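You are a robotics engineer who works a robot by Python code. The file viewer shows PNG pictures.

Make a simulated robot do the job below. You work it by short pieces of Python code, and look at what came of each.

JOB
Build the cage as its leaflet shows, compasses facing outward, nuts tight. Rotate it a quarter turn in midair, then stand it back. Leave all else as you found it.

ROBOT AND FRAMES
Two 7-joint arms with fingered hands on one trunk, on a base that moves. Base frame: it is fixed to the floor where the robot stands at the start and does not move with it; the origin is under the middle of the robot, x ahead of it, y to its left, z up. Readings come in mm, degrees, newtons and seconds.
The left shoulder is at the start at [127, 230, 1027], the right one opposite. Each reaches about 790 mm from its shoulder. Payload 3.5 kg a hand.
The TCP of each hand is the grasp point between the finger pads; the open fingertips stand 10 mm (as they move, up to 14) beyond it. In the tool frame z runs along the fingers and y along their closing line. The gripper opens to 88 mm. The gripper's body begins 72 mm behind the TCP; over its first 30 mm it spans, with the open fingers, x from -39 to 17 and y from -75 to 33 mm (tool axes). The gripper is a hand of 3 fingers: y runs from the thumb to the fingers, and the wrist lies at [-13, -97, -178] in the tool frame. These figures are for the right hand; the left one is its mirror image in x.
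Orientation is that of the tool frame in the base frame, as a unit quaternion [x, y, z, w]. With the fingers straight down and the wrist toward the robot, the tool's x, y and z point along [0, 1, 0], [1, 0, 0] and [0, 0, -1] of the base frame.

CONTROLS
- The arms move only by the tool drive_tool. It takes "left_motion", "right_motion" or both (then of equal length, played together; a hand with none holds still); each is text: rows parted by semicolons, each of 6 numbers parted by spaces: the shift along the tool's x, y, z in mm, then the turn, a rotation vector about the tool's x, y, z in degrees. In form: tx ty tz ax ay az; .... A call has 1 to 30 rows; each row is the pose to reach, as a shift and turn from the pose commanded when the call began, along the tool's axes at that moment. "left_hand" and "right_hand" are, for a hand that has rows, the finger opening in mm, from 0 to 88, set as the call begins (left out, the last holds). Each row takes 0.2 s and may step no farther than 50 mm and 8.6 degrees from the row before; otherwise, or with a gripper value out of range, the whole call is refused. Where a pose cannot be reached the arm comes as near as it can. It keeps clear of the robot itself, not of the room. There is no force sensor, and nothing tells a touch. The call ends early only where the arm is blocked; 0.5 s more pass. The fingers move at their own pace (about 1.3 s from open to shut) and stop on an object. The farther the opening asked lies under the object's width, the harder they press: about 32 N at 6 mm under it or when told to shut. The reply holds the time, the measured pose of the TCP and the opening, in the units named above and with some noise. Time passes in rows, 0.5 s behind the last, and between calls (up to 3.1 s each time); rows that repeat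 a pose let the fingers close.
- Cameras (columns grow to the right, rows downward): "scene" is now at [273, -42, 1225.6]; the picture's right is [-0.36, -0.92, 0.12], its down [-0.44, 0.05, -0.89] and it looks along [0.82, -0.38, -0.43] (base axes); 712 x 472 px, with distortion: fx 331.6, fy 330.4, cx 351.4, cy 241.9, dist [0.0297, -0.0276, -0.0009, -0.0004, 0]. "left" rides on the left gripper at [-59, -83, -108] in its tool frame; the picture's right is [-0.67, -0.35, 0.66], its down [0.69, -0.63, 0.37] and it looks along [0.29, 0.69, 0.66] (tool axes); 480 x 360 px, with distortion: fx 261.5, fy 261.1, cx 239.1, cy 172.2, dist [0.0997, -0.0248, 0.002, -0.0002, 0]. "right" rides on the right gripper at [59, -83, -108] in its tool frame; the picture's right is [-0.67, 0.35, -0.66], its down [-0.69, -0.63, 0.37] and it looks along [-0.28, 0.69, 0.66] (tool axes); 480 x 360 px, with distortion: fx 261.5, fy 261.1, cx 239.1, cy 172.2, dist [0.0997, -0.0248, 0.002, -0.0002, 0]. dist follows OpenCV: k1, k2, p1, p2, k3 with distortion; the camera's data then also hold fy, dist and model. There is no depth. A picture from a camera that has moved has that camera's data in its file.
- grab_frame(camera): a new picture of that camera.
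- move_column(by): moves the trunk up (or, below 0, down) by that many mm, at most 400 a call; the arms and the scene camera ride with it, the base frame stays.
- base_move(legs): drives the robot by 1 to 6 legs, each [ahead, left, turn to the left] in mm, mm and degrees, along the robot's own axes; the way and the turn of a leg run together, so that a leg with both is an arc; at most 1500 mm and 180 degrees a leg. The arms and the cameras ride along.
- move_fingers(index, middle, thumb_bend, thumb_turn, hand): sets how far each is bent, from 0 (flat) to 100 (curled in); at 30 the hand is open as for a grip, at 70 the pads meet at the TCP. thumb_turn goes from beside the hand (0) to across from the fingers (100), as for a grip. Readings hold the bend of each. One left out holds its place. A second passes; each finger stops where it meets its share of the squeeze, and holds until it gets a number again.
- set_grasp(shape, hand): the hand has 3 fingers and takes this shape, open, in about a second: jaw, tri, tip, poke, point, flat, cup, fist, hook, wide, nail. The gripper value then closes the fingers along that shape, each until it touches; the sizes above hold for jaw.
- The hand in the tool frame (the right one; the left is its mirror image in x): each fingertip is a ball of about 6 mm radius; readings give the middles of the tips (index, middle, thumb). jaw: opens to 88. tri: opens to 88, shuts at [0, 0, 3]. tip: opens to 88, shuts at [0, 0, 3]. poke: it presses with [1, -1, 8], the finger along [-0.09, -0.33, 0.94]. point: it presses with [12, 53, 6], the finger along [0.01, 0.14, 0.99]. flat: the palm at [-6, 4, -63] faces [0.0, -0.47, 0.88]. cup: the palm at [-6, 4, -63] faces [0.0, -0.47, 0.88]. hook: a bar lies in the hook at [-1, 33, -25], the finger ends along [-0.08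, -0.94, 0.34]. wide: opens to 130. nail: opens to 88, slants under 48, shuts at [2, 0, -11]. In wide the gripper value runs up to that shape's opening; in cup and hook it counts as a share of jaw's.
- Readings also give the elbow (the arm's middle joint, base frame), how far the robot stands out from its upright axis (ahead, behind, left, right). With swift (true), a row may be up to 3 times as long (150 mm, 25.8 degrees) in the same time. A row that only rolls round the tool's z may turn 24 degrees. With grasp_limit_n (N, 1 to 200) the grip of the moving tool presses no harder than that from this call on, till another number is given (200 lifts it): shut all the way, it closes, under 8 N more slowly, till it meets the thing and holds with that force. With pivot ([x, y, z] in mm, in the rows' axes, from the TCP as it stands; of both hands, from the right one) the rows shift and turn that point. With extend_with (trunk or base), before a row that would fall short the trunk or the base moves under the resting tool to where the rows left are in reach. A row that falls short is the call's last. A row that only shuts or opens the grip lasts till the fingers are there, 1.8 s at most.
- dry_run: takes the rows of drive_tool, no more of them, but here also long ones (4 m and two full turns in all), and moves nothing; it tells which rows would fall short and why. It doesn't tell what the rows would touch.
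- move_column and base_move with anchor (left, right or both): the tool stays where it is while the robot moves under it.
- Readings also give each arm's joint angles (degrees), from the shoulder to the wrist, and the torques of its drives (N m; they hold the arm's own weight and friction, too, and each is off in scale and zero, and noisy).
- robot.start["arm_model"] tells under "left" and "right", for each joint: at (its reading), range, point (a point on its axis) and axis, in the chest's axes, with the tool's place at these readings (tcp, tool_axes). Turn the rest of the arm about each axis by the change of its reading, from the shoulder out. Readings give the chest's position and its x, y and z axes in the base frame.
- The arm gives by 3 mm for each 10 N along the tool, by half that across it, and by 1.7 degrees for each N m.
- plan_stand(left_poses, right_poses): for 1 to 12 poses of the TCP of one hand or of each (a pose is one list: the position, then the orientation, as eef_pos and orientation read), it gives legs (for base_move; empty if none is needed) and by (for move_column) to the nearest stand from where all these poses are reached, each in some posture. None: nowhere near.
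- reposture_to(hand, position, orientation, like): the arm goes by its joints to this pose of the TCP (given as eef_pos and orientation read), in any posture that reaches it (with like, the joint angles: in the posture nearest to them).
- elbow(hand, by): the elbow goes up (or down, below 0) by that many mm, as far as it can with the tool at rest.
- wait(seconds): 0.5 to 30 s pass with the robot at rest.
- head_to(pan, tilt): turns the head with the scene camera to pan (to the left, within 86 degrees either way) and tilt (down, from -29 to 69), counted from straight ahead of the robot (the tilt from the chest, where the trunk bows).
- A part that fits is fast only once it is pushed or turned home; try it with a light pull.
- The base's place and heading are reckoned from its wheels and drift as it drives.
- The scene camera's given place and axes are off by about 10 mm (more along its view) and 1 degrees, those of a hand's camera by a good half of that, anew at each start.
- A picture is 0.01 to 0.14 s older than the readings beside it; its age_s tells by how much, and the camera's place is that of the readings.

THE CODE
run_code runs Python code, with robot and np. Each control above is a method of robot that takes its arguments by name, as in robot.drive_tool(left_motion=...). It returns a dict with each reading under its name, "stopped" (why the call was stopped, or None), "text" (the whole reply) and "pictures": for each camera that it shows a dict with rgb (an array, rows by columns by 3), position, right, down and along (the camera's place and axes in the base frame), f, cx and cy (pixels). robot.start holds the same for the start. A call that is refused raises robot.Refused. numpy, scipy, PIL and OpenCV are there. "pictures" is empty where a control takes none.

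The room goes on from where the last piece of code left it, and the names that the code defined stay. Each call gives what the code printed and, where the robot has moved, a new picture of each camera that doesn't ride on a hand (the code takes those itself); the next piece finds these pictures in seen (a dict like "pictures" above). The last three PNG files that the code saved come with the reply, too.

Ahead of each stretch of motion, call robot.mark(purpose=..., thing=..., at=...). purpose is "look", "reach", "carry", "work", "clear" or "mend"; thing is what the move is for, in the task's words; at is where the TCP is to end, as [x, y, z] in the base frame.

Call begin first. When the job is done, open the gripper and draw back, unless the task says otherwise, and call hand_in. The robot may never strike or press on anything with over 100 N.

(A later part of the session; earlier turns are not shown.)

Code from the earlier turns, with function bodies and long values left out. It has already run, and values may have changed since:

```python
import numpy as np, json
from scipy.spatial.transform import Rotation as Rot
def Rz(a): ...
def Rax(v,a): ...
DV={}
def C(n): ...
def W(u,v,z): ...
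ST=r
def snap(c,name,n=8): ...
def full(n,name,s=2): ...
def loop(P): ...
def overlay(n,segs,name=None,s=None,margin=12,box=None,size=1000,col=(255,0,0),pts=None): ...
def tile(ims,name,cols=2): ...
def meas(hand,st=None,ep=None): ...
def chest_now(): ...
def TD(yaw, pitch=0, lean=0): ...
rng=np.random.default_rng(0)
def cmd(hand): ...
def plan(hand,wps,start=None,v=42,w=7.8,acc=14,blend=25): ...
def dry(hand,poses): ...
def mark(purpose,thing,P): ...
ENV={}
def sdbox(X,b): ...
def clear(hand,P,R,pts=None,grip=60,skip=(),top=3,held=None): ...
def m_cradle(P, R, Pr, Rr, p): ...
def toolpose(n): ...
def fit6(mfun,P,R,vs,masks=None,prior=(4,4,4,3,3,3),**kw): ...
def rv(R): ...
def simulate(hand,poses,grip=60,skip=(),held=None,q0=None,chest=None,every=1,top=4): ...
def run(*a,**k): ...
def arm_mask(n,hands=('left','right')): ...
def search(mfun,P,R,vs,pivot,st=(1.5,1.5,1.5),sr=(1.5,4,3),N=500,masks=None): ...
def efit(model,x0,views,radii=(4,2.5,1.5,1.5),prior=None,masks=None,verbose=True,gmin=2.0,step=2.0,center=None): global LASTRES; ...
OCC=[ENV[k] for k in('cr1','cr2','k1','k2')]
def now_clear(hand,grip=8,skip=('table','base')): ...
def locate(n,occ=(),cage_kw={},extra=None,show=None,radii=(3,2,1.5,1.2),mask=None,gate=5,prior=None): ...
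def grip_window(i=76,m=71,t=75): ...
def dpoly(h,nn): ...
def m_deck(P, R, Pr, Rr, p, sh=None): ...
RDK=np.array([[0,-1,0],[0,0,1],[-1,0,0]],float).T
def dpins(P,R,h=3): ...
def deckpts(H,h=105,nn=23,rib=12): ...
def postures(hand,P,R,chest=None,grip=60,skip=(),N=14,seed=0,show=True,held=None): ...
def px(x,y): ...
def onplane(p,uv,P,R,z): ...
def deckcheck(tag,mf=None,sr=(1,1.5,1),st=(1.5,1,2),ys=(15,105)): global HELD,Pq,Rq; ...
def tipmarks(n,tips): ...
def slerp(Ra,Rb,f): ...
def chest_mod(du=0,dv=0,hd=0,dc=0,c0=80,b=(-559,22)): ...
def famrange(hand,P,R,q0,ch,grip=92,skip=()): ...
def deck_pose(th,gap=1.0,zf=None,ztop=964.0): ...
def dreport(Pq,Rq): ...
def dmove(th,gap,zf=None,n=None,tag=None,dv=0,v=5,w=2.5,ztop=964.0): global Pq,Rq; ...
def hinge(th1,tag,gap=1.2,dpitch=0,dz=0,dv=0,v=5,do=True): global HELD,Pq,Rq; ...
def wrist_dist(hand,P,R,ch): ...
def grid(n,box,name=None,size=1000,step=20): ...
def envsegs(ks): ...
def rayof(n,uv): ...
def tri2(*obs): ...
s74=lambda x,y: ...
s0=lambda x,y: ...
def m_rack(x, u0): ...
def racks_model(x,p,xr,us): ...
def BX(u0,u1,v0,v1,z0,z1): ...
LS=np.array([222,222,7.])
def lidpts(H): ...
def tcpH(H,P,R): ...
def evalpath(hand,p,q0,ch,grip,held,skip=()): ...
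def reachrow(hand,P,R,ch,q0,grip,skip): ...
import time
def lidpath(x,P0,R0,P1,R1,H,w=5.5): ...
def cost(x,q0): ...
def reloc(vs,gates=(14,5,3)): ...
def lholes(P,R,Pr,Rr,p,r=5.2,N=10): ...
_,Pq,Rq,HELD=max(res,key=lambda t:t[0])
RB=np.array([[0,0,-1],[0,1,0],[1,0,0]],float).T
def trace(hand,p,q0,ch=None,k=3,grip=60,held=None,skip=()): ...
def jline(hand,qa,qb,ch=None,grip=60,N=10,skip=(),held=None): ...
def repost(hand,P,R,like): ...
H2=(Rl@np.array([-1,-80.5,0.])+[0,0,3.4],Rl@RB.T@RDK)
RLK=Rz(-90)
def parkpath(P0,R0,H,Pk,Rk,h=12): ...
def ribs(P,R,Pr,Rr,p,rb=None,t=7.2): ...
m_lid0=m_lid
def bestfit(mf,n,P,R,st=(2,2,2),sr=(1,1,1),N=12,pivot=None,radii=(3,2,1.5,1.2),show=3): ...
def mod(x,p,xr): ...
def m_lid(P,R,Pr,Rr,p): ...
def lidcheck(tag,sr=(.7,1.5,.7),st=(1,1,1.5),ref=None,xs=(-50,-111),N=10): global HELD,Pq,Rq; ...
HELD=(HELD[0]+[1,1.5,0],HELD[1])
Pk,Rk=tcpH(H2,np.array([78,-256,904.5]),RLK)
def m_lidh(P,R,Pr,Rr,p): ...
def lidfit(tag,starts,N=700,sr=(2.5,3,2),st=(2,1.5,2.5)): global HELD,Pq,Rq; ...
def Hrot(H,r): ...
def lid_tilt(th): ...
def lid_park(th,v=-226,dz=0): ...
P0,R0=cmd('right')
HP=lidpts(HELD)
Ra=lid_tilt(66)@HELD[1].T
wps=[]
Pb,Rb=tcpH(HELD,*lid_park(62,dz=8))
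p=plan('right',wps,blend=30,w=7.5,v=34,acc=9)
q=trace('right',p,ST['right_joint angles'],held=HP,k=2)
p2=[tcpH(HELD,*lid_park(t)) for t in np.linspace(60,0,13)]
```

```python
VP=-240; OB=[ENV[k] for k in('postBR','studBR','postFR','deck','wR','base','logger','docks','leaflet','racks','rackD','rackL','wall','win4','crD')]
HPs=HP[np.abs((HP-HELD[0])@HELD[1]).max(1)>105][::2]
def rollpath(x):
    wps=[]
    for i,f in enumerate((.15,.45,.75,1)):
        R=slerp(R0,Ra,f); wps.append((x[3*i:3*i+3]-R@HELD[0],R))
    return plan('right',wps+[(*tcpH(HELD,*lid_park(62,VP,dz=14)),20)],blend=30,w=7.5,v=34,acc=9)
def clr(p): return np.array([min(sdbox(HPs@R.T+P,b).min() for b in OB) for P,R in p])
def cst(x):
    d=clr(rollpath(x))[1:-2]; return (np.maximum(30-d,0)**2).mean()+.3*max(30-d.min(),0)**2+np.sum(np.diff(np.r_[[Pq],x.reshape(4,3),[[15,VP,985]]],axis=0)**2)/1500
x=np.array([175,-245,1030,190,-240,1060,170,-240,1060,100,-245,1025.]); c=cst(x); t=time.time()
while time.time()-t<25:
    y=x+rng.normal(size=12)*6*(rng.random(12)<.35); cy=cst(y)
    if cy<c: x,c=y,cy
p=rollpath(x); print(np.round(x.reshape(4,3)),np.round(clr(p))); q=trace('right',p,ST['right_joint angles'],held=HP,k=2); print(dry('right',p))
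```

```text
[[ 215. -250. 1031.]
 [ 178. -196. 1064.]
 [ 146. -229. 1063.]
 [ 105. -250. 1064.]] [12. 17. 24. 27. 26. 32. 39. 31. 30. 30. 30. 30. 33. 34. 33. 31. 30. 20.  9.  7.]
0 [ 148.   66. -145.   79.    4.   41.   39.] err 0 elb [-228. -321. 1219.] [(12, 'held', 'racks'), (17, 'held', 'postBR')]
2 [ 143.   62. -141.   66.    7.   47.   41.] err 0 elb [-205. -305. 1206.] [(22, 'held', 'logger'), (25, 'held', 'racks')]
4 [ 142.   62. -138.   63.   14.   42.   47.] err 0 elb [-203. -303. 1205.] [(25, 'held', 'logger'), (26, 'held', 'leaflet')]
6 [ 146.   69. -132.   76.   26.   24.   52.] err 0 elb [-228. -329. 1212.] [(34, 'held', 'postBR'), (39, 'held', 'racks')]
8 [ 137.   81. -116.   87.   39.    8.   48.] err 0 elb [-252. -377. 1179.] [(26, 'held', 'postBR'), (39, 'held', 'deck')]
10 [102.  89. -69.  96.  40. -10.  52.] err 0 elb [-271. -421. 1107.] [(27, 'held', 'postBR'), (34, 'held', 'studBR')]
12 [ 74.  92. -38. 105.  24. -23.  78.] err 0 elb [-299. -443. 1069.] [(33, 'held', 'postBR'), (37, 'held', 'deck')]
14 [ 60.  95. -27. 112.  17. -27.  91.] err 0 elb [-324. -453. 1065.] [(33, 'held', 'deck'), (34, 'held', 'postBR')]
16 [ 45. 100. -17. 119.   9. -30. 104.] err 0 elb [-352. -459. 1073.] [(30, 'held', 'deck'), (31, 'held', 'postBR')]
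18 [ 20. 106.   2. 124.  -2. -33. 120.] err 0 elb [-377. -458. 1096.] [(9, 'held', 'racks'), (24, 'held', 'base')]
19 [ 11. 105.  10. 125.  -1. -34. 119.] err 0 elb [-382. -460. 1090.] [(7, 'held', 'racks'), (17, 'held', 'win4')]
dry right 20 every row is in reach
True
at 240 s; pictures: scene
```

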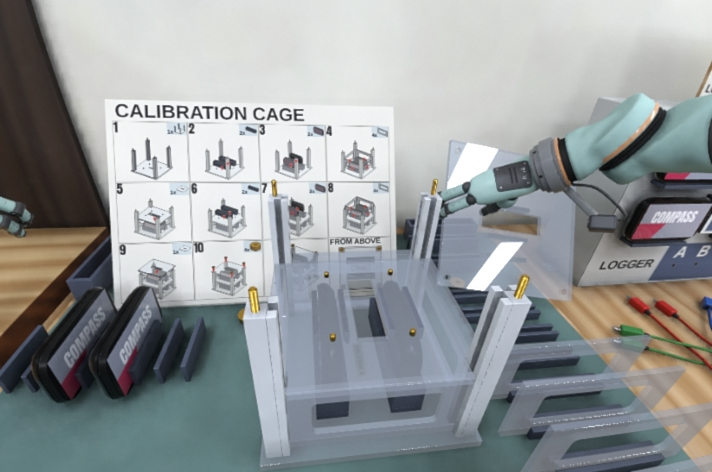

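```python
wps=[]
for i,f in enumerate((.15,.45,.75,1)):
    R=slerp(R0,Ra,f); wps.append((x[3*i:3*i+3]-R@HELD[0],R))
Pb,Rb=tcpH(HELD,*lid_park(66,VP-4,dz=26)); p=plan('right',wps+[(Pb+[12,0,0],Rb,20)],blend=34,w=7.2,v=30,acc=6); print(np.round(clr(p))); assert dry('right',p)
run(right=p); print(ST['right_fingertips'],ST['right_bend'],now_clear('right')); snap('right','R87'); snap('scene','S87'); Pt,Rt=meas('right'); Pq,Rq=Pt+Rt@HELD[0],Rt@HELD[1]
lidfit('87',[HELD,Hrot(HELD,[0,0,-4]),Hrot(HELD,[0,-5,-4]),Hrot(HELD,[2,3,-4])],sr=(3,4,4),N=900)
```

```text
[12. 15. 21. 25. 26. 27. 33. 38. 31. 30. 30. 29. 30. 32. 34. 34. 33. 32. 27. 20. 15.]
dry right 21 every row is in reach
t=245.2 right at [  51.42 -249.29 1080.6 ] meas-cmd [ 0.12 -0.87  2.25] [-0.19  0.14  0.08] grip 53.0 q [ 68. 114. -49. 128. -14. -37. 137.] elbow [-393. -448. 1123.]
[[5.3, 32.8, 3.2], [-8.2, 31.5, 3.6], [1.9, -35.6, 2.5]] [45.0, 47.0, 48.0, 98.0] [(72, 'cam', 'win3'), (72, 'wrist', 'win2'), (78, 'wrist', 'win1')]
locate S87 [-0.42  0.07 -0.41 -0.    0.06 -0.03] map pts 324 {'S87': (1685, 0.18)}
search [-0.37  0.18 -1.96 -3.33 -1.5  -5.  ] 0.676
    {'R87': (360, 0.14), 'S87': (393, 0.23)} [ 13.89 -81.56  10.68] [ -2.92 -15.8    7.42]
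search [-0.65  0.49 -1.75  0.07 -1.11 -6.78] 0.712
    {'R87': (360, 0.13), 'S87': (393, 0.24)} [ 13.89 -81.56  10.68] [ -2.92 -15.8    7.42]
search [-1.28  0.65 -1.85  1.82 -0.99 -2.51] 0.715
    {'R87': (360, 0.14), 'S87': (393, 0.23)} [ 13.89 -81.56  10.69] [ -2.93 -15.8    7.42]
search [-1.51  0.77 -1.87 -0.99 -3.57 -9.7 ] 0.717
    {'R87': (360, 0.14), 'S87': (393, 0.23)} [ 13.89 -81.57  10.68] [ -2.92 -15.8    7.41]
tips in the lid frame [array([-114.8,   -5.2,    1.1]), array([-115.1,    7.8,   -2.9]), array([-47.5,   7.5,   3.1])] tilt [ -2.92 -15.8    7.42] centre [  22.36 -245.76 1002.44]
at 245 s; pictures: scene, b.png
```

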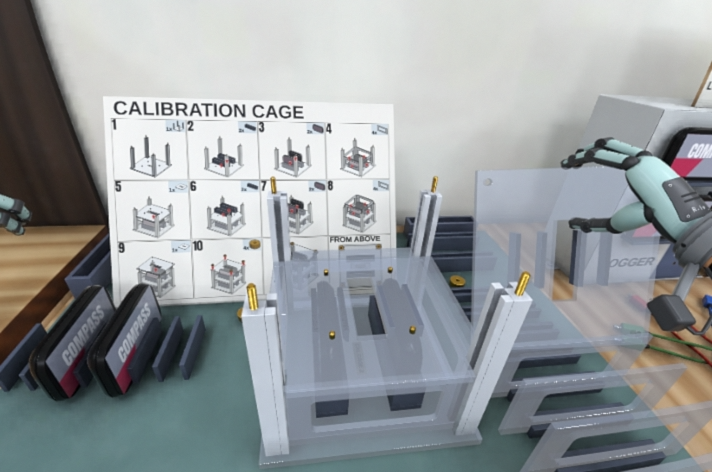

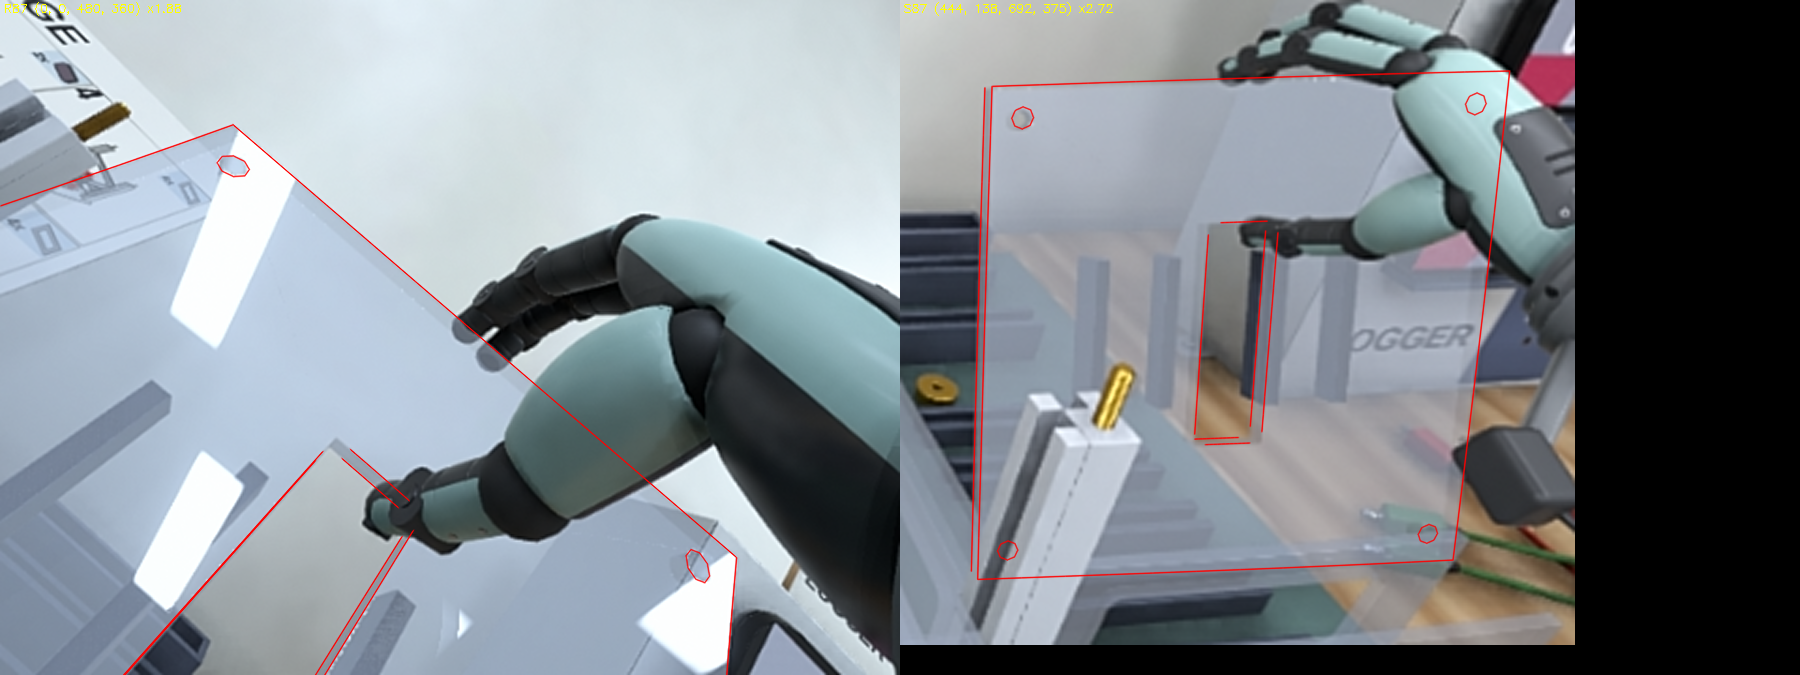

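```python
def lid_tool(th,over=2.6,dz=0,H=None):
    H=HELD if H is None else H; Pl,Rl=lid_park(th,VP,dz); g=np.array([-81,3,0.]); Gp=Pl+Rl@g; Rl2=lid_tilt(th+over); return tcpH(H,Gp-Rl2@g,Rl2)
P0,R0=cmd('right'); off=P0-toolpose('R87')[0]
wps=[(lid_tool(63,0,8)[0]+off,lid_tool(63,0,8)[1],12)]+[(lid_tool(t)[0]+off,lid_tool(t)[1]) for t in(57,50,42,34,26,18)]
p=plan('right',wps,blend=8,w=4.5,v=17,acc=5); q=trace('right',p,ST['right_joint angles'],held=lidpts(HELD),k=3,skip=('racks','table')); print(dry('right',p))
trace('right',[lid_tool(t) for t in(12,6,0)],q,k=1); print(rv(lid_tool(0)[1]@TD(0).T))
```

```text
0 [ 67. 113. -50. 127. -19. -35. 141.] err 0 elb [-386. -451. 1122.] [(24, 'held', 'win4'), (25, 'held', 'base')]
3 [ 66. 110. -52. 123. -23. -28. 143.] err 0 elb [-373. -453. 1110.] [(18, 'held', 'base'), (22, 'held', 'win4')]
6 [ 83. 102. -64. 114.  23. -18.  97.] err 0 elb [-338. -450. 1096.] [(18, 'held', 'base'), (21, 'held', 'win4')]
9 [104.  96. -86. 104.  71. -20.  56.] err 0 elb [-300. -434. 1107.] [(18, 'held', 'base'), (19, 'held', 'win4')]
12 [108.  88. -91.  93. 100. -28.  35.] err 0 elb [-267. -417. 1108.] [(18, 'held', 'base'), (18, 'held', 'win4')]
13 [108.  87. -91.  92. 104. -30.  33.] err 0 elb [-262. -415. 1107.] [(18, 'held', 'base'), (18, 'held', 'win4')]
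dry right 14 every row is in reach
True
0 [108.  84. -91.  86. 113. -36.  29.] err 0 elb [-245. -405. 1103.] [(27, 'thumb1', 'racks'), (31, 'mid1', 'rackD')]
1 [108.  81. -91.  81. 120. -44.  27.] err 0 elb [-232. -396. 1101.] [(17, 'mid1', 'rackD'), (21, 'thumb1', 'racks')]
2 [108.  77. -91.  74. 127. -52.  26.] err 0 elb [-215. -383. 1097.] [(3, 'mid1', 'rackD'), (14, 'thumb1', 'racks')]
[15.63  0.34  7.77]
at 245 s; pictures: scene
```

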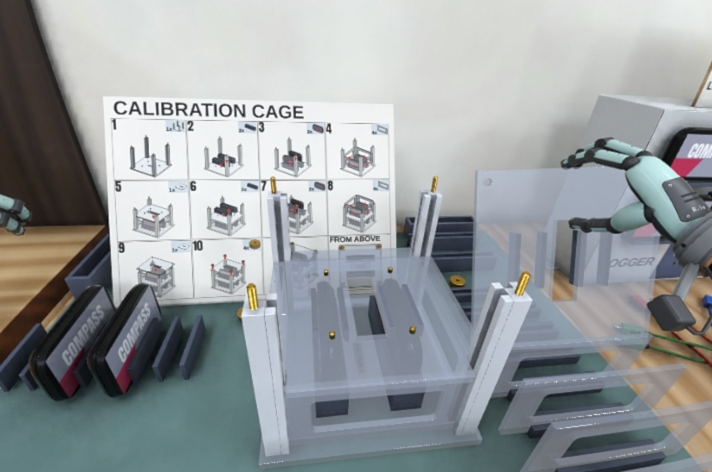

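```python
import inspect
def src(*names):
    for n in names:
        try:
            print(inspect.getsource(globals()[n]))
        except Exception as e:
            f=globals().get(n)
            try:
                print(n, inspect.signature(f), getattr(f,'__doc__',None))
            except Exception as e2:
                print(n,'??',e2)
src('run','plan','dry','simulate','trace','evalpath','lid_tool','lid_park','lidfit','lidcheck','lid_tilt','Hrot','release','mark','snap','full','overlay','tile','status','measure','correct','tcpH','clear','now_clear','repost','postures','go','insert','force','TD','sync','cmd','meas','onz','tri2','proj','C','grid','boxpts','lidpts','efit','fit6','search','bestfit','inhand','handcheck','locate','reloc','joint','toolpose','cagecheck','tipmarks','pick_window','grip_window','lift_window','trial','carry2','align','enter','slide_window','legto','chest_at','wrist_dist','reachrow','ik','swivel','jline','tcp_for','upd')
print(len(p), p[0], p[-1])
print(ENV.keys())
```

```text
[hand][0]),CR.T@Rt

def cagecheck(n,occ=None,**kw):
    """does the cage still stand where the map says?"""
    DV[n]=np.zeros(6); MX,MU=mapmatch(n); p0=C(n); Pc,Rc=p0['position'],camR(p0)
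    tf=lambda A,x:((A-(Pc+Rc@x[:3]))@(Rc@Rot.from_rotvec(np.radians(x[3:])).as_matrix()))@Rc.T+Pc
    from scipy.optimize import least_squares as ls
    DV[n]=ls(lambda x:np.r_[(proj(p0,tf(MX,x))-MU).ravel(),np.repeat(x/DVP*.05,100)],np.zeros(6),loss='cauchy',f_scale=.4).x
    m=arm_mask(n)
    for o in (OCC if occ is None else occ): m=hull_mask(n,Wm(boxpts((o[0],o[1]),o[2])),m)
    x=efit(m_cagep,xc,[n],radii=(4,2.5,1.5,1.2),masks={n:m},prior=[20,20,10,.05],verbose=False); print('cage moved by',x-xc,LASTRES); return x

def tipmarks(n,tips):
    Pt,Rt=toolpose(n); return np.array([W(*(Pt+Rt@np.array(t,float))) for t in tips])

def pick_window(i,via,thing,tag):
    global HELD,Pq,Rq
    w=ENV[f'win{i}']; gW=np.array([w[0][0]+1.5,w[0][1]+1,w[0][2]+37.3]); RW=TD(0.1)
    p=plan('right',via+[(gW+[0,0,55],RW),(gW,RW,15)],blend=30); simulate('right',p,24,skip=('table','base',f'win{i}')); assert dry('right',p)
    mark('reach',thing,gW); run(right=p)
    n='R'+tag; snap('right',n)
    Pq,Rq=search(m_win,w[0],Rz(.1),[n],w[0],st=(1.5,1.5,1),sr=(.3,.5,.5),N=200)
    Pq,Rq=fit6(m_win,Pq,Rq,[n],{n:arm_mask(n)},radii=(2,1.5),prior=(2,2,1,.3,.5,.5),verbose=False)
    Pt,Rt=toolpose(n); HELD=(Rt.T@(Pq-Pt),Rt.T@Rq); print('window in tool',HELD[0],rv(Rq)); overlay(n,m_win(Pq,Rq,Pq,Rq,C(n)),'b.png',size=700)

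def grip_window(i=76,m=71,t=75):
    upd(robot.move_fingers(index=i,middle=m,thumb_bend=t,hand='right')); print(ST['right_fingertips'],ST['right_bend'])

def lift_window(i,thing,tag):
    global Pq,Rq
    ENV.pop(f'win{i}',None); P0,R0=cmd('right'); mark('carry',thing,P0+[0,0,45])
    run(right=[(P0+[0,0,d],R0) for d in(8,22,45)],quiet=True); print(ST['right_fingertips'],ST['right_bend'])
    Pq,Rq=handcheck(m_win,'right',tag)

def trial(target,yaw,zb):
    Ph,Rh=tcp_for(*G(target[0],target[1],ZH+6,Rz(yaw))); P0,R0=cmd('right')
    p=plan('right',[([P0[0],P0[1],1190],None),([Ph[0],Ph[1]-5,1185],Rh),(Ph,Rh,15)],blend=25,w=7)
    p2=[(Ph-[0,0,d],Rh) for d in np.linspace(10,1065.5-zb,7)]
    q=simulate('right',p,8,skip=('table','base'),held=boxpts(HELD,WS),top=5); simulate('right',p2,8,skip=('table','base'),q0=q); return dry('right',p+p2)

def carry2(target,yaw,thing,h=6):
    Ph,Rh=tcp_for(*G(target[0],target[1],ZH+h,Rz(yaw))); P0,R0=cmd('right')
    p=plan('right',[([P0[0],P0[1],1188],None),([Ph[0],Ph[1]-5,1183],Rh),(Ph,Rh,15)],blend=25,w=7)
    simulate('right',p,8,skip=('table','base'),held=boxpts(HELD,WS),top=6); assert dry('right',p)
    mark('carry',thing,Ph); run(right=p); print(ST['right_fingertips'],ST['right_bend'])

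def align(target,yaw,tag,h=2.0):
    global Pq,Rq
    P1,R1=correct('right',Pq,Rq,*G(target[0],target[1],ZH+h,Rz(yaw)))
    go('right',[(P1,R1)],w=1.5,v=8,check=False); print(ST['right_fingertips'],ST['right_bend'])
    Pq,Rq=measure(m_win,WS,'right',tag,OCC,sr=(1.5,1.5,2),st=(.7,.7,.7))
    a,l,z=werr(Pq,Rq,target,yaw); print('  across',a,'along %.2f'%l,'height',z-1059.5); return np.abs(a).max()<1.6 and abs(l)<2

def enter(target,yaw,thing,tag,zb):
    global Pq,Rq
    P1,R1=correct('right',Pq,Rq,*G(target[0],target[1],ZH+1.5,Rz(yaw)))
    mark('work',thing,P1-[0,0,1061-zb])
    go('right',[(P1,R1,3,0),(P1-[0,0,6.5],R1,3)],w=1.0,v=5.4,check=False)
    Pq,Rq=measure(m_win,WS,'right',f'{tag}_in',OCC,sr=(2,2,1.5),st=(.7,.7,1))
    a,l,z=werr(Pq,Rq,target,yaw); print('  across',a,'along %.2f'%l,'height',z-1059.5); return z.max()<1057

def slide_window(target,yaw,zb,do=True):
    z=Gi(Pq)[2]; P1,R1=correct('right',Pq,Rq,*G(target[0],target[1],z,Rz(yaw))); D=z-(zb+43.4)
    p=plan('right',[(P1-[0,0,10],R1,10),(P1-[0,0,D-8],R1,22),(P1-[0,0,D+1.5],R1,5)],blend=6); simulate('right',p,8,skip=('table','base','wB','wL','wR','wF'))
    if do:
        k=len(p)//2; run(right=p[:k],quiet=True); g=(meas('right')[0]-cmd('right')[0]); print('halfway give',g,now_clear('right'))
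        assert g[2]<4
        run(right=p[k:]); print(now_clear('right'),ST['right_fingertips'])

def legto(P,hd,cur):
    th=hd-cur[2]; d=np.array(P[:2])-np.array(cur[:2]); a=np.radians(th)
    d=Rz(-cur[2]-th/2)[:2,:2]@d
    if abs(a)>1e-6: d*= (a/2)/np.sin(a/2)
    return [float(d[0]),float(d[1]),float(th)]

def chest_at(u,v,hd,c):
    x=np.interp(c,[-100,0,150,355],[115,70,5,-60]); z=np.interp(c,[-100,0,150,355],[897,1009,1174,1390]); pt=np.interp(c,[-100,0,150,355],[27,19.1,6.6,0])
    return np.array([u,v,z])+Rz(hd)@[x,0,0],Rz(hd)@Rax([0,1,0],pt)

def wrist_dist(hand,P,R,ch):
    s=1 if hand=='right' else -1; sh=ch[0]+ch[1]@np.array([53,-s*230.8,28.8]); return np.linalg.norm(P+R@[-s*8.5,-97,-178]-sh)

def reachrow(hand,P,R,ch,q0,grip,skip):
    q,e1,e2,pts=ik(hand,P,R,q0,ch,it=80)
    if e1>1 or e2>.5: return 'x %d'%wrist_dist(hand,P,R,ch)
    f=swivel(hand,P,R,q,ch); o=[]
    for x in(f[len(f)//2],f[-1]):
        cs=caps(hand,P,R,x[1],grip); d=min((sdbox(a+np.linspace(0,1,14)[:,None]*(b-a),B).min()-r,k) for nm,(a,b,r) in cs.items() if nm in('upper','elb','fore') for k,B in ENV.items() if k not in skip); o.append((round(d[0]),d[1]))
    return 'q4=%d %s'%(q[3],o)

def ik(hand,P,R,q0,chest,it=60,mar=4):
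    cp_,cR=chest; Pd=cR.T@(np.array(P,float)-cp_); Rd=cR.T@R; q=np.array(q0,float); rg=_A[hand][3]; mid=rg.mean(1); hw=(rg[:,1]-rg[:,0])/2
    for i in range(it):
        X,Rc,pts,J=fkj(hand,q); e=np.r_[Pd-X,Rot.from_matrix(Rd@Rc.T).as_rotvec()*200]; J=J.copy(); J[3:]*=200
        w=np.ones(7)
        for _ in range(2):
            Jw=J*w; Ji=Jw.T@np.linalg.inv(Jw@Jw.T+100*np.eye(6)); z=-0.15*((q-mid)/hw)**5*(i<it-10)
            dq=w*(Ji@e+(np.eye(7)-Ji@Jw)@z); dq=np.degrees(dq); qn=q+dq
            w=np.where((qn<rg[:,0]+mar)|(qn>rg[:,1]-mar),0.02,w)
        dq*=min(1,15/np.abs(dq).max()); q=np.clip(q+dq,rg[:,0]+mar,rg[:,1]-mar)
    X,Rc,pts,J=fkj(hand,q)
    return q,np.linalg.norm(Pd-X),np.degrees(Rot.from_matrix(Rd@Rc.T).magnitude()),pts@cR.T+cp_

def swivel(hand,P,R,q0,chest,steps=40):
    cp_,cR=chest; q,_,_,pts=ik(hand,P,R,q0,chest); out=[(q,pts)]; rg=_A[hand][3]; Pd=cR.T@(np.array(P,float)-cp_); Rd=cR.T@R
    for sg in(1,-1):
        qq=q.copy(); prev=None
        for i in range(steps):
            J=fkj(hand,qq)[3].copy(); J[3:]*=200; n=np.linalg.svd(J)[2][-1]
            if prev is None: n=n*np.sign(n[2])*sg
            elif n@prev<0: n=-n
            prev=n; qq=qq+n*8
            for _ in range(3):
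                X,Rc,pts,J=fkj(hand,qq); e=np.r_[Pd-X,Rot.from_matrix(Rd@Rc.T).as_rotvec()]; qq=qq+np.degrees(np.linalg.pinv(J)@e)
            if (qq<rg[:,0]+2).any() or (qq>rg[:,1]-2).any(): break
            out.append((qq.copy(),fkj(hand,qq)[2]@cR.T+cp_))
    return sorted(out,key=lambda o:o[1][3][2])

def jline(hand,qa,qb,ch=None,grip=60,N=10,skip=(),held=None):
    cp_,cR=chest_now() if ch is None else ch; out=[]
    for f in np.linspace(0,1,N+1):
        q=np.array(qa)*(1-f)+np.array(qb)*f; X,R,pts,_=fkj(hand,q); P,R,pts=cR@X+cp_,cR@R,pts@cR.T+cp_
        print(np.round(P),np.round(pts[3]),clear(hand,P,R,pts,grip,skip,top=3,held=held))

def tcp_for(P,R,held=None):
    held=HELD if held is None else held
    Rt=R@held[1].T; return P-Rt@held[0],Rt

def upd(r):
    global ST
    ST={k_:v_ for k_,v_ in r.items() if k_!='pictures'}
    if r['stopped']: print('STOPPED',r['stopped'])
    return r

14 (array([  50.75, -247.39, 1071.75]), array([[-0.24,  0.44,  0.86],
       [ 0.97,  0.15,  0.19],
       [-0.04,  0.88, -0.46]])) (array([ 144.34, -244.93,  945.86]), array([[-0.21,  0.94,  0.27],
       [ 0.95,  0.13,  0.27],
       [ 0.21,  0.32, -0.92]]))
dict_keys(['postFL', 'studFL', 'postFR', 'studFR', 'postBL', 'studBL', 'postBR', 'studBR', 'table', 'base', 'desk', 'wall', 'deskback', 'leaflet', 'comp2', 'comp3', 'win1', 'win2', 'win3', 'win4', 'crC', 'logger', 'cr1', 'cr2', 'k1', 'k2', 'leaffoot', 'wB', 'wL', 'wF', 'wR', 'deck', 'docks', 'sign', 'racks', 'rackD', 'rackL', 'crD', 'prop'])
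at 245 s; pictures: none, as the robot has not moved
```

```python
for P,R in p: print(np.round(P,1))
assert dry('right',p)
mark('carry','lid',p[-1][0]); run(right=p); print(ST['right_fingertips'],ST['right_bend'])
snap('right','Rpk1'); snap('scene','Spk1')
Pt,Rt=meas('right'); Pq,Rq=Pt+Rt@HELD[0],Rt@HELD[1]
full('Spk1','a.png',1.6); full('Rpk1','c.png',2)
```

```text
[  50.7 -247.4 1071.7]
[  50.  -245.9 1062.5]
[  52.6 -245.  1053.3]
[  63.2 -244.9 1042.2]
[  75.  -244.9 1033.1]
[  86.5 -244.9 1024.9]
[  97.1 -244.9 1015.5]
[ 107.2 -244.9 1005.6]
[ 116.4 -244.9  994.8]
[ 124.7 -244.9  983.4]
[ 132.2 -244.9  971.4]
[ 138.2 -244.9  959.4]
[ 142.1 -244.9  950.8]
[ 144.3 -244.9  945.9]
dry right 14 every row is in reach
t=248.5 right at [ 145.89 -250.04  948.  ] meas-cmd [ 1.55 -5.11  2.14] [ 0.32  0.07 -0.59] grip 50.9 q [109.  88. -91.  92. 103. -31.  35.] elbow [-267. -418. 1110.]
[[3.6, 43.4, 2.1], [-10.7, 40.6, 3.5], [1.1, -26.0, 3.1]] [37.0, 38.0, 56.0, 100.0]
at 248 s; pictures: scene, a.png, c.png
```

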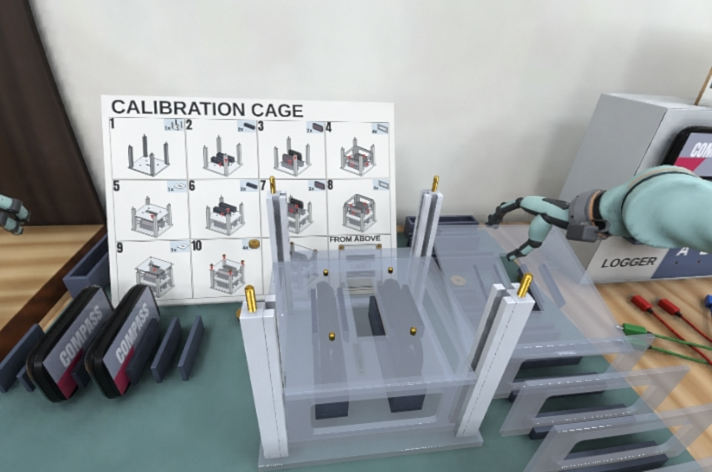

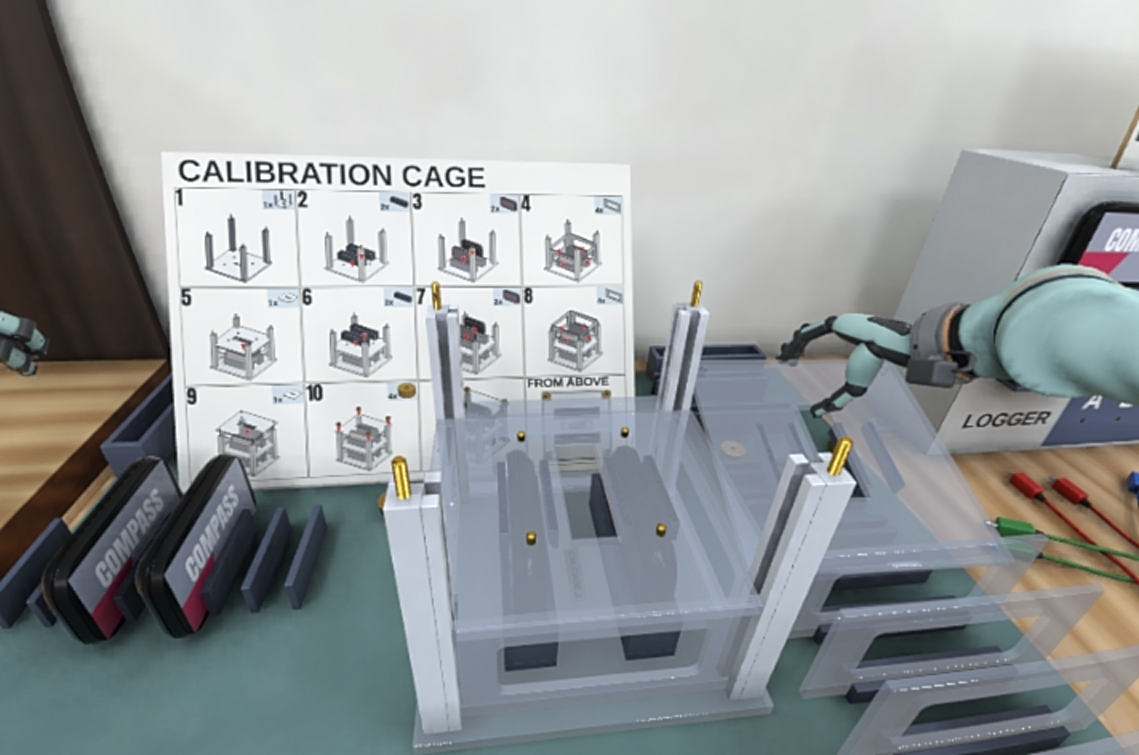

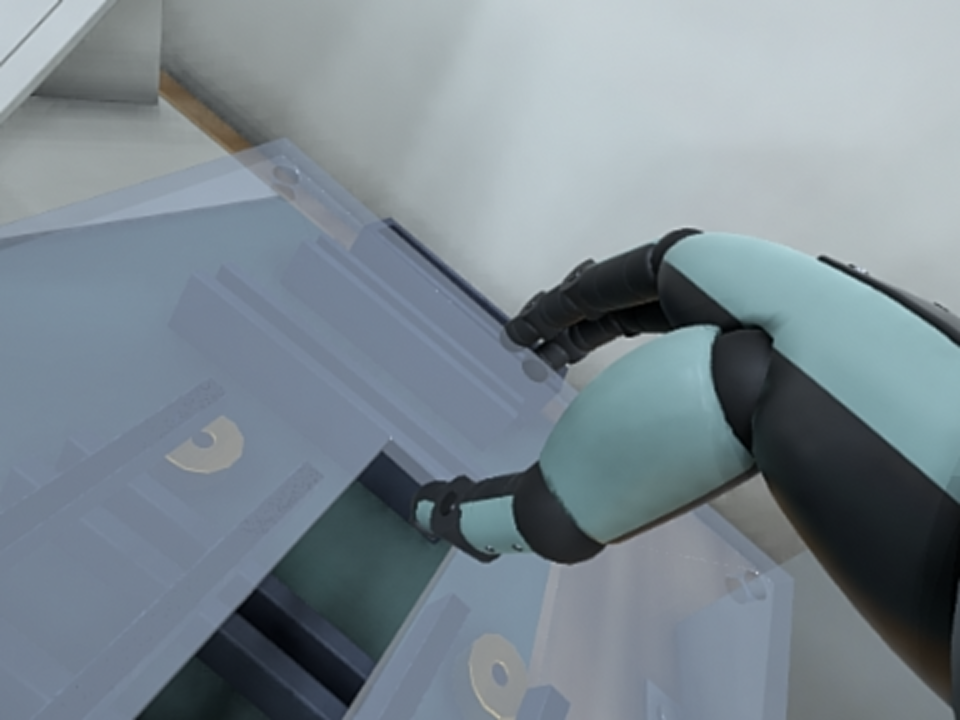

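```python
lidfit('pk1',[HELD,Hrot(HELD,[3,0,0]),Hrot(HELD,[-3,0,0])])
print(Pq,rv(Rq@lid_tilt(18).T), lid_park(18,VP)[0])
print(now_clear('right',50)); print(ST['right_joint torques'])
```

```text
locate Spk1 [-0.46 -0.02 -0.29 -0.01  0.06 -0.04] map pts 321 {'Spk1': (1562, 0.19)}
search [ 3.68 -0.3   4.62 -0.04  0.14  0.07] 0.559
    {'Rpk1': (299, 0.23), 'Spk1': (390, 0.31)} [ 12.65 -73.36   8.77] [ -2.53 -16.13   8.37]
search [ 2.26 -0.23  5.71  1.4  -2.39  0.24] 0.548
    {'Rpk1': (294, 0.24), 'Spk1': (381, 0.52)} [ 13.26 -74.5    7.05] [ -2.09 -15.7    8.  ]
search [ 2.68 -0.2   4.72 -0.41  2.48  1.32] 0.551
    {'Rpk1': (298, 0.26), 'Spk1': (393, 0.34)} [ 12.72 -73.65   8.7 ] [ -2.62 -16.07   8.26]
tips in the lid frame [array([-117.1,   -7.1,    1.2]), array([-116.2,    6.6,   -4.1]), array([-48.8,   5.4,   1.1])] tilt [ -2.53 -16.13   8.37] centre [  79.77 -244.9   921.78]
[  79.77 -244.9   921.78] [ 0.23 -2.08 -1.67] [  66.32 -240.    918.9 ]
[(43, 'thumb1', 'racks'), (51, 'mid1', 'rackD'), (89, 'mid1', 'rackL')]
[12.55, -0.07, 5.22, 3.82, 1.35, -1.2, -0.01]
at 248 s; pictures: b.png
```

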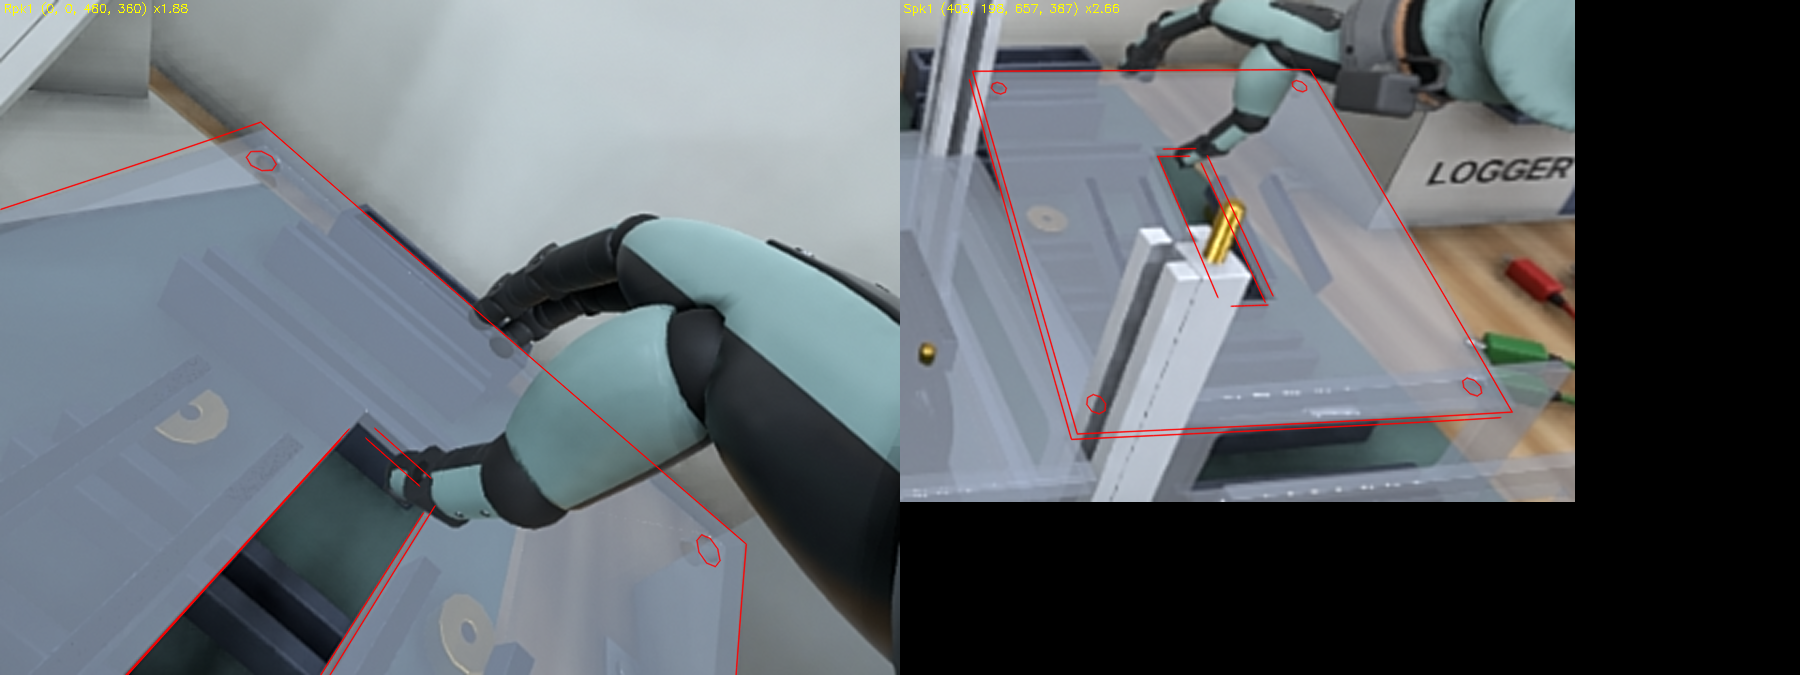

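```python
Pc,Rc=cmd('right'); Pm,Rm=meas('right')
print(lid_tool(20,over=0)[0],Pm,Pc)
sh=np.array([6.,-1,0])
wps=[]
for t,ov,dz in((12,1.5,0),(6,1,-.5),(0,0,-1.5)):
    P,R=lid_tool(t,over=ov,dz=dz); wps.append((P+sh,R,8)); print(t,P+sh,rv(R@Rc.T))
p=plan('right',wps,w=3.5,blend=8); simulate('right',p,52,skip=('table','base')); print(dry('right',p),len(p))
T=np.array(ST['right_fingertips']); print([np.round(p[-1][0]+p[-1][1]@t,1) for t in T])
```

```text
[ 134.27 -243.44  950.7 ] [ 145.89 -250.04  948.  ] [ 144.34 -244.93  945.86]
12 [ 147.87 -244.44  927.49] [0.11 6.61 0.95]
6 [ 148.43 -244.44  917.44] [ 0.17 13.11  0.95]
0 [ 151.51 -244.44  907.48] [ 0.22 20.11  0.94]
sim 31 rows, ik err 0.0 q [107.  76. -90.  73. 130. -55.  26.] elbow [-211. -382. 1094.] [(-1, 'mid1', 'rackD', 30), (13, 'thumb1', 'racks', 30), (58, 'mid0', 'rackL', 30), (66, 'wrist', 'logger', 30)]
dry right 30 every row is in reach
True 31
[array([ 193.8, -233.9,  905.5]), array([ 192.9, -247.6,  900.2]), array([ 125.5, -246.4,  905.4])]
at 248 s; pictures: scene
```

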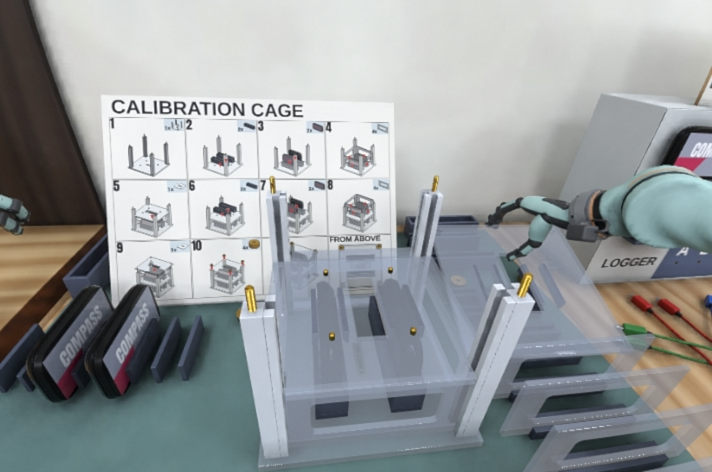

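```python
wps=[]
for t,ov,dz in((12,1.5,0),(6,1,0),(0,0,0)):
    P,R=lid_tool(t,over=ov,dz=dz); wps.append((P+sh+[0,0,0],R,10))
p=plan('right',wps,v=10,w=2.6,blend=8); print(len(p)); assert dry('right',p)
mark('carry','lid',p[-1][0]); run(right=p); print(ST['right_fingertips'],ST['right_bend'])
snap('right','Rpk2'); snap('scene','Spk2')
lidfit('pk2',[HELD,Hrot(HELD,[2,0,0])]); print(Pq,rv(Rq@lid_tilt(0).T))
```

```text
8
dry right 8 every row is in reach
t=250.6 right at [ 152.98 -244.63  911.  ] meas-cmd [ 1.47 -0.2   2.02] [ 0.24 -0.14 -0.03] grip 50.1 q [107.  77. -89.  73. 130. -56.  26.] elbow [-215. -383. 1096.]
[[4.6, 36.3, 3.7], [-10.0, 34.3, 2.6], [1.3, -31.4, 2.9]] [43.0, 44.0, 51.0, 99.0]
locate Spk2 [-0.37 -0.01 -0.34 -0.01  0.06 -0.02] map pts 319 {'Spk2': (1586, 0.18)}
search [-4.13 -0.55 -2.05 -0.42 -0.98  1.61] 0.642
    {'Rpk2': (355, 0.12), 'Spk2': (467, 0.29)} [  9.69 -78.52  10.73] [ -3.02 -16.46   6.71]
search [-4.43 -0.99 -2.14  0.18 -2.6   1.01] 0.651
    {'Rpk2': (355, 0.12), 'Spk2': (467, 0.29)} [  9.69 -78.52  10.73] [ -3.02 -16.46   6.71]
tips in the lid frame [array([-114.9,   -7.3,    1.2]), array([-114.6,    7.2,   -1.8]), array([-48.2,   4.4,   3.4])] tilt [ -3.02 -16.46   6.71] centre [  72.37 -243.47  905.78]
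[  72.37 -243.47  905.78] [ 0.1  -0.84  1.53]
at 251 s; pictures: scene, b.png
```

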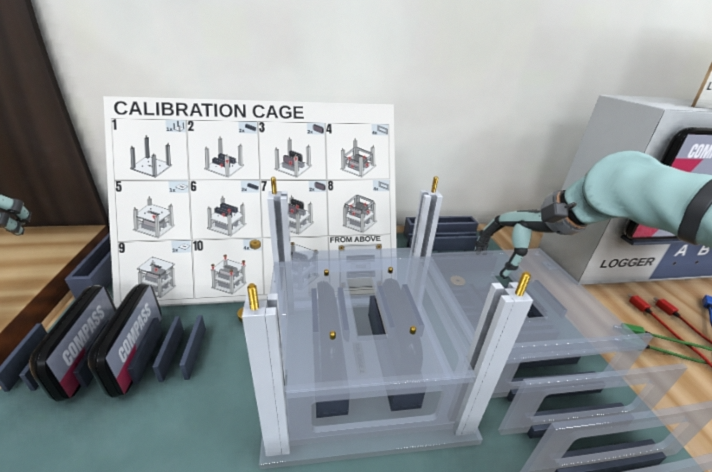

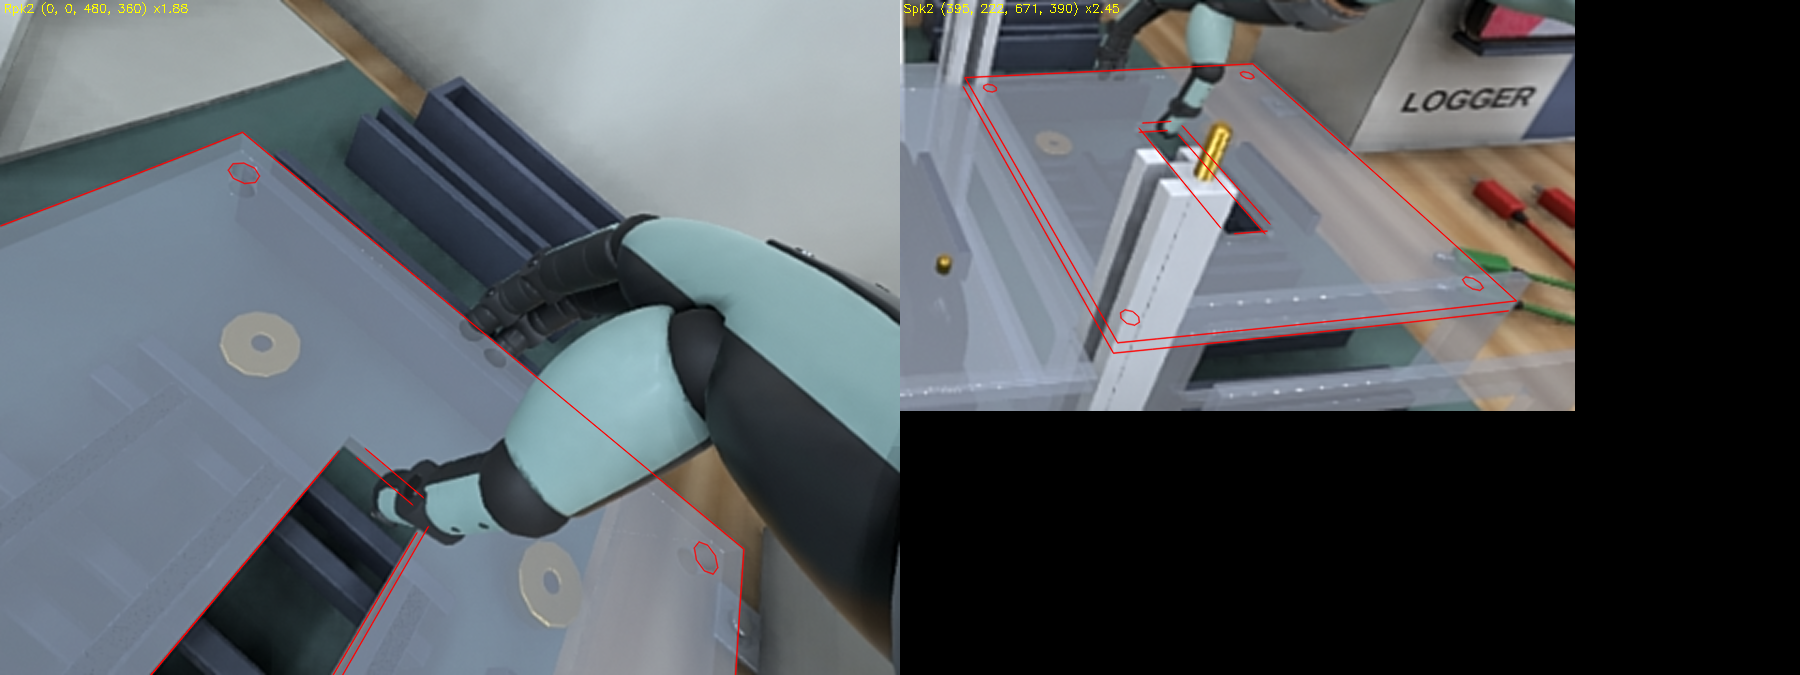

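```python
LIDP=(Pq.copy(),lid_tilt(0)@Rz(1.5))
vs=['Rpk2','Spk2']; mk={v:arm_mask(v) for v in vs}
D0=ENV['crD'][0].copy()
def m_crD(x,p,xr): return m_cradle(D0+[x[0],x[1],0],Rz(90+x[2]),D0+[xr[0],xr[1],0],Rz(90+xr[2]),p)
def top_only(x,p,xr):
    P=D0+[x[0],x[1],0]; R=Rz(90+x[2])
    return sum((loop([W(*(P+R@np.array([a*A,b*B,19]))) for a,b in((1,1),(1,-1),(-1,-1),(-1,1))]) for A,B in((67.1,11.1),(73,17))),[])
xD=efit(top_only,np.zeros(3),vs,radii=(4,3,2,1.5),masks=mk,prior=[10,10,3])
tile([overlay(v,top_only(xD,None,xD),size=800,margin=25) for v in vs],'a.png',2)
print(D0+[xD[0],xD[1],0])
```

```text
fit [ 0.89 -0.1  -0.08] +- [0.08 0.15 0.15] {'Rpk2': (223, 0.12), 'Spk2': (136, 0.37)}
[ 308.89 -213.1   887.7 ]
at 251 s; pictures: a.png
```

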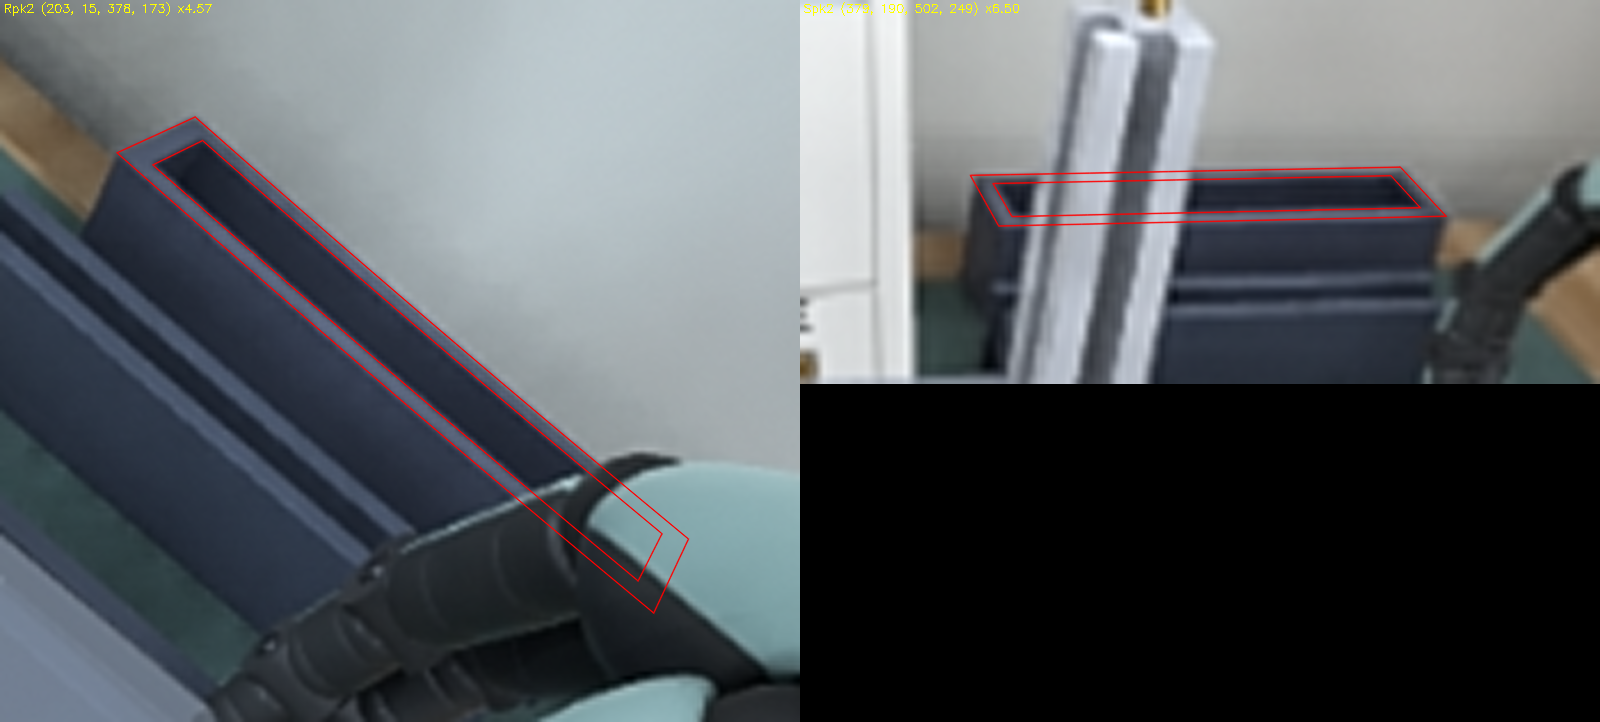

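```python
ENV['crD']=(np.array([308.9,-213.1,887.7]),Rz(90),np.array([146.,34,38]))
ENV['lid']=(np.array([72.4,-243.5,905.8]),Rz(1.5),np.array([222.,222,8]))
q0=np.array(ST['right_joint angles']); ch=chest_now(); print(ch[0],ST['trunk travel left (down, up)'])
for lean in(-8,-12,-16,-20,-25):
  for pitch in (0,-10,10):
    P=np.array([308.9,-211,897.]); R=TD(0,pitch,lean)
    print(lean,pitch,round(wrist_dist('right',P,R,ch)),reachrow('right',P,R,ch,q0,44,('crD',)),clear('right',P,R,None,42,('crD','table'),top=2))
```

```text
[-472.11   67.98 1023.6 ] [-114.0, 341.0]
-8 0 605 x 604 [(-3, 'thumb1', 'rackL'), (9, 'idx0', 'wall')]
-8 -10 603 x 602 [(-3, 'thumb1', 'rackL'), (9, 'idx0', 'wall')]
-8 10 608 x 608 [(-3, 'thumb1', 'rackL'), (9, 'idx0', 'wall')]
-12 0 594 x 593 [(-4, 'thumb1', 'rackL'), (10, 'idx0', 'wall')]
-12 -10 592 x 591 [(-4, 'thumb1', 'rackL'), (10, 'idx0', 'wall')]
-12 10 597 x 596 [(-4, 'thumb1', 'rackL'), (10, 'idx0', 'wall')]
-16 0 583 q4=28 [(-3, 'postFR'), (61, 'win1')] [(-5, 'thumb1', 'rackL'), (13, 'idx0', 'wall')]
-16 -10 581 q4=31 [(-22, 'postFR'), (51, 'postFR')] [(-5, 'thumb1', 'rackL'), (13, 'idx0', 'wall')]
-16 10 586 q4=24 [(15, 'win2'), (48, 'win1')] [(-5, 'thumb1', 'rackL'), (13, 'idx0', 'wall')]
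-20 0 573 q4=38 [(-27, 'postFR'), (73, 'postFR')] [(-6, 'thumb1', 'rackL'), (15, 'idx0', 'wall')]
-20 -10 572 q4=40 [(6, 'win2'), (62, 'postBR')] [(-6, 'thumb1', 'rackL'), (15, 'idx0', 'wall')]
-20 10 576 q4=35 [(-8, 'postFR'), (65, 'win1')] [(-6, 'thumb1', 'rackL'), (15, 'idx0', 'wall')]
-25 0 563 q4=46 [(-3, 'win2'), (68, 'lid')] [(-7, 'thumb1', 'rackL'), (17, 'idx1', 'wall')]
-25 -10 561 q4=47 [(-50, 'postFR'), (65, 'postBR')] [(-7, 'thumb1', 'rackL'), (17, 'idx1', 'wall')]
-25 10 565 q4=44 [(1, 'win2'), (64, 'lid')] [(-7, 'thumb1', 'rackL'), (17, 'idx1', 'wall')]
at 251 s; pictures: none, as the robot has not moved
```

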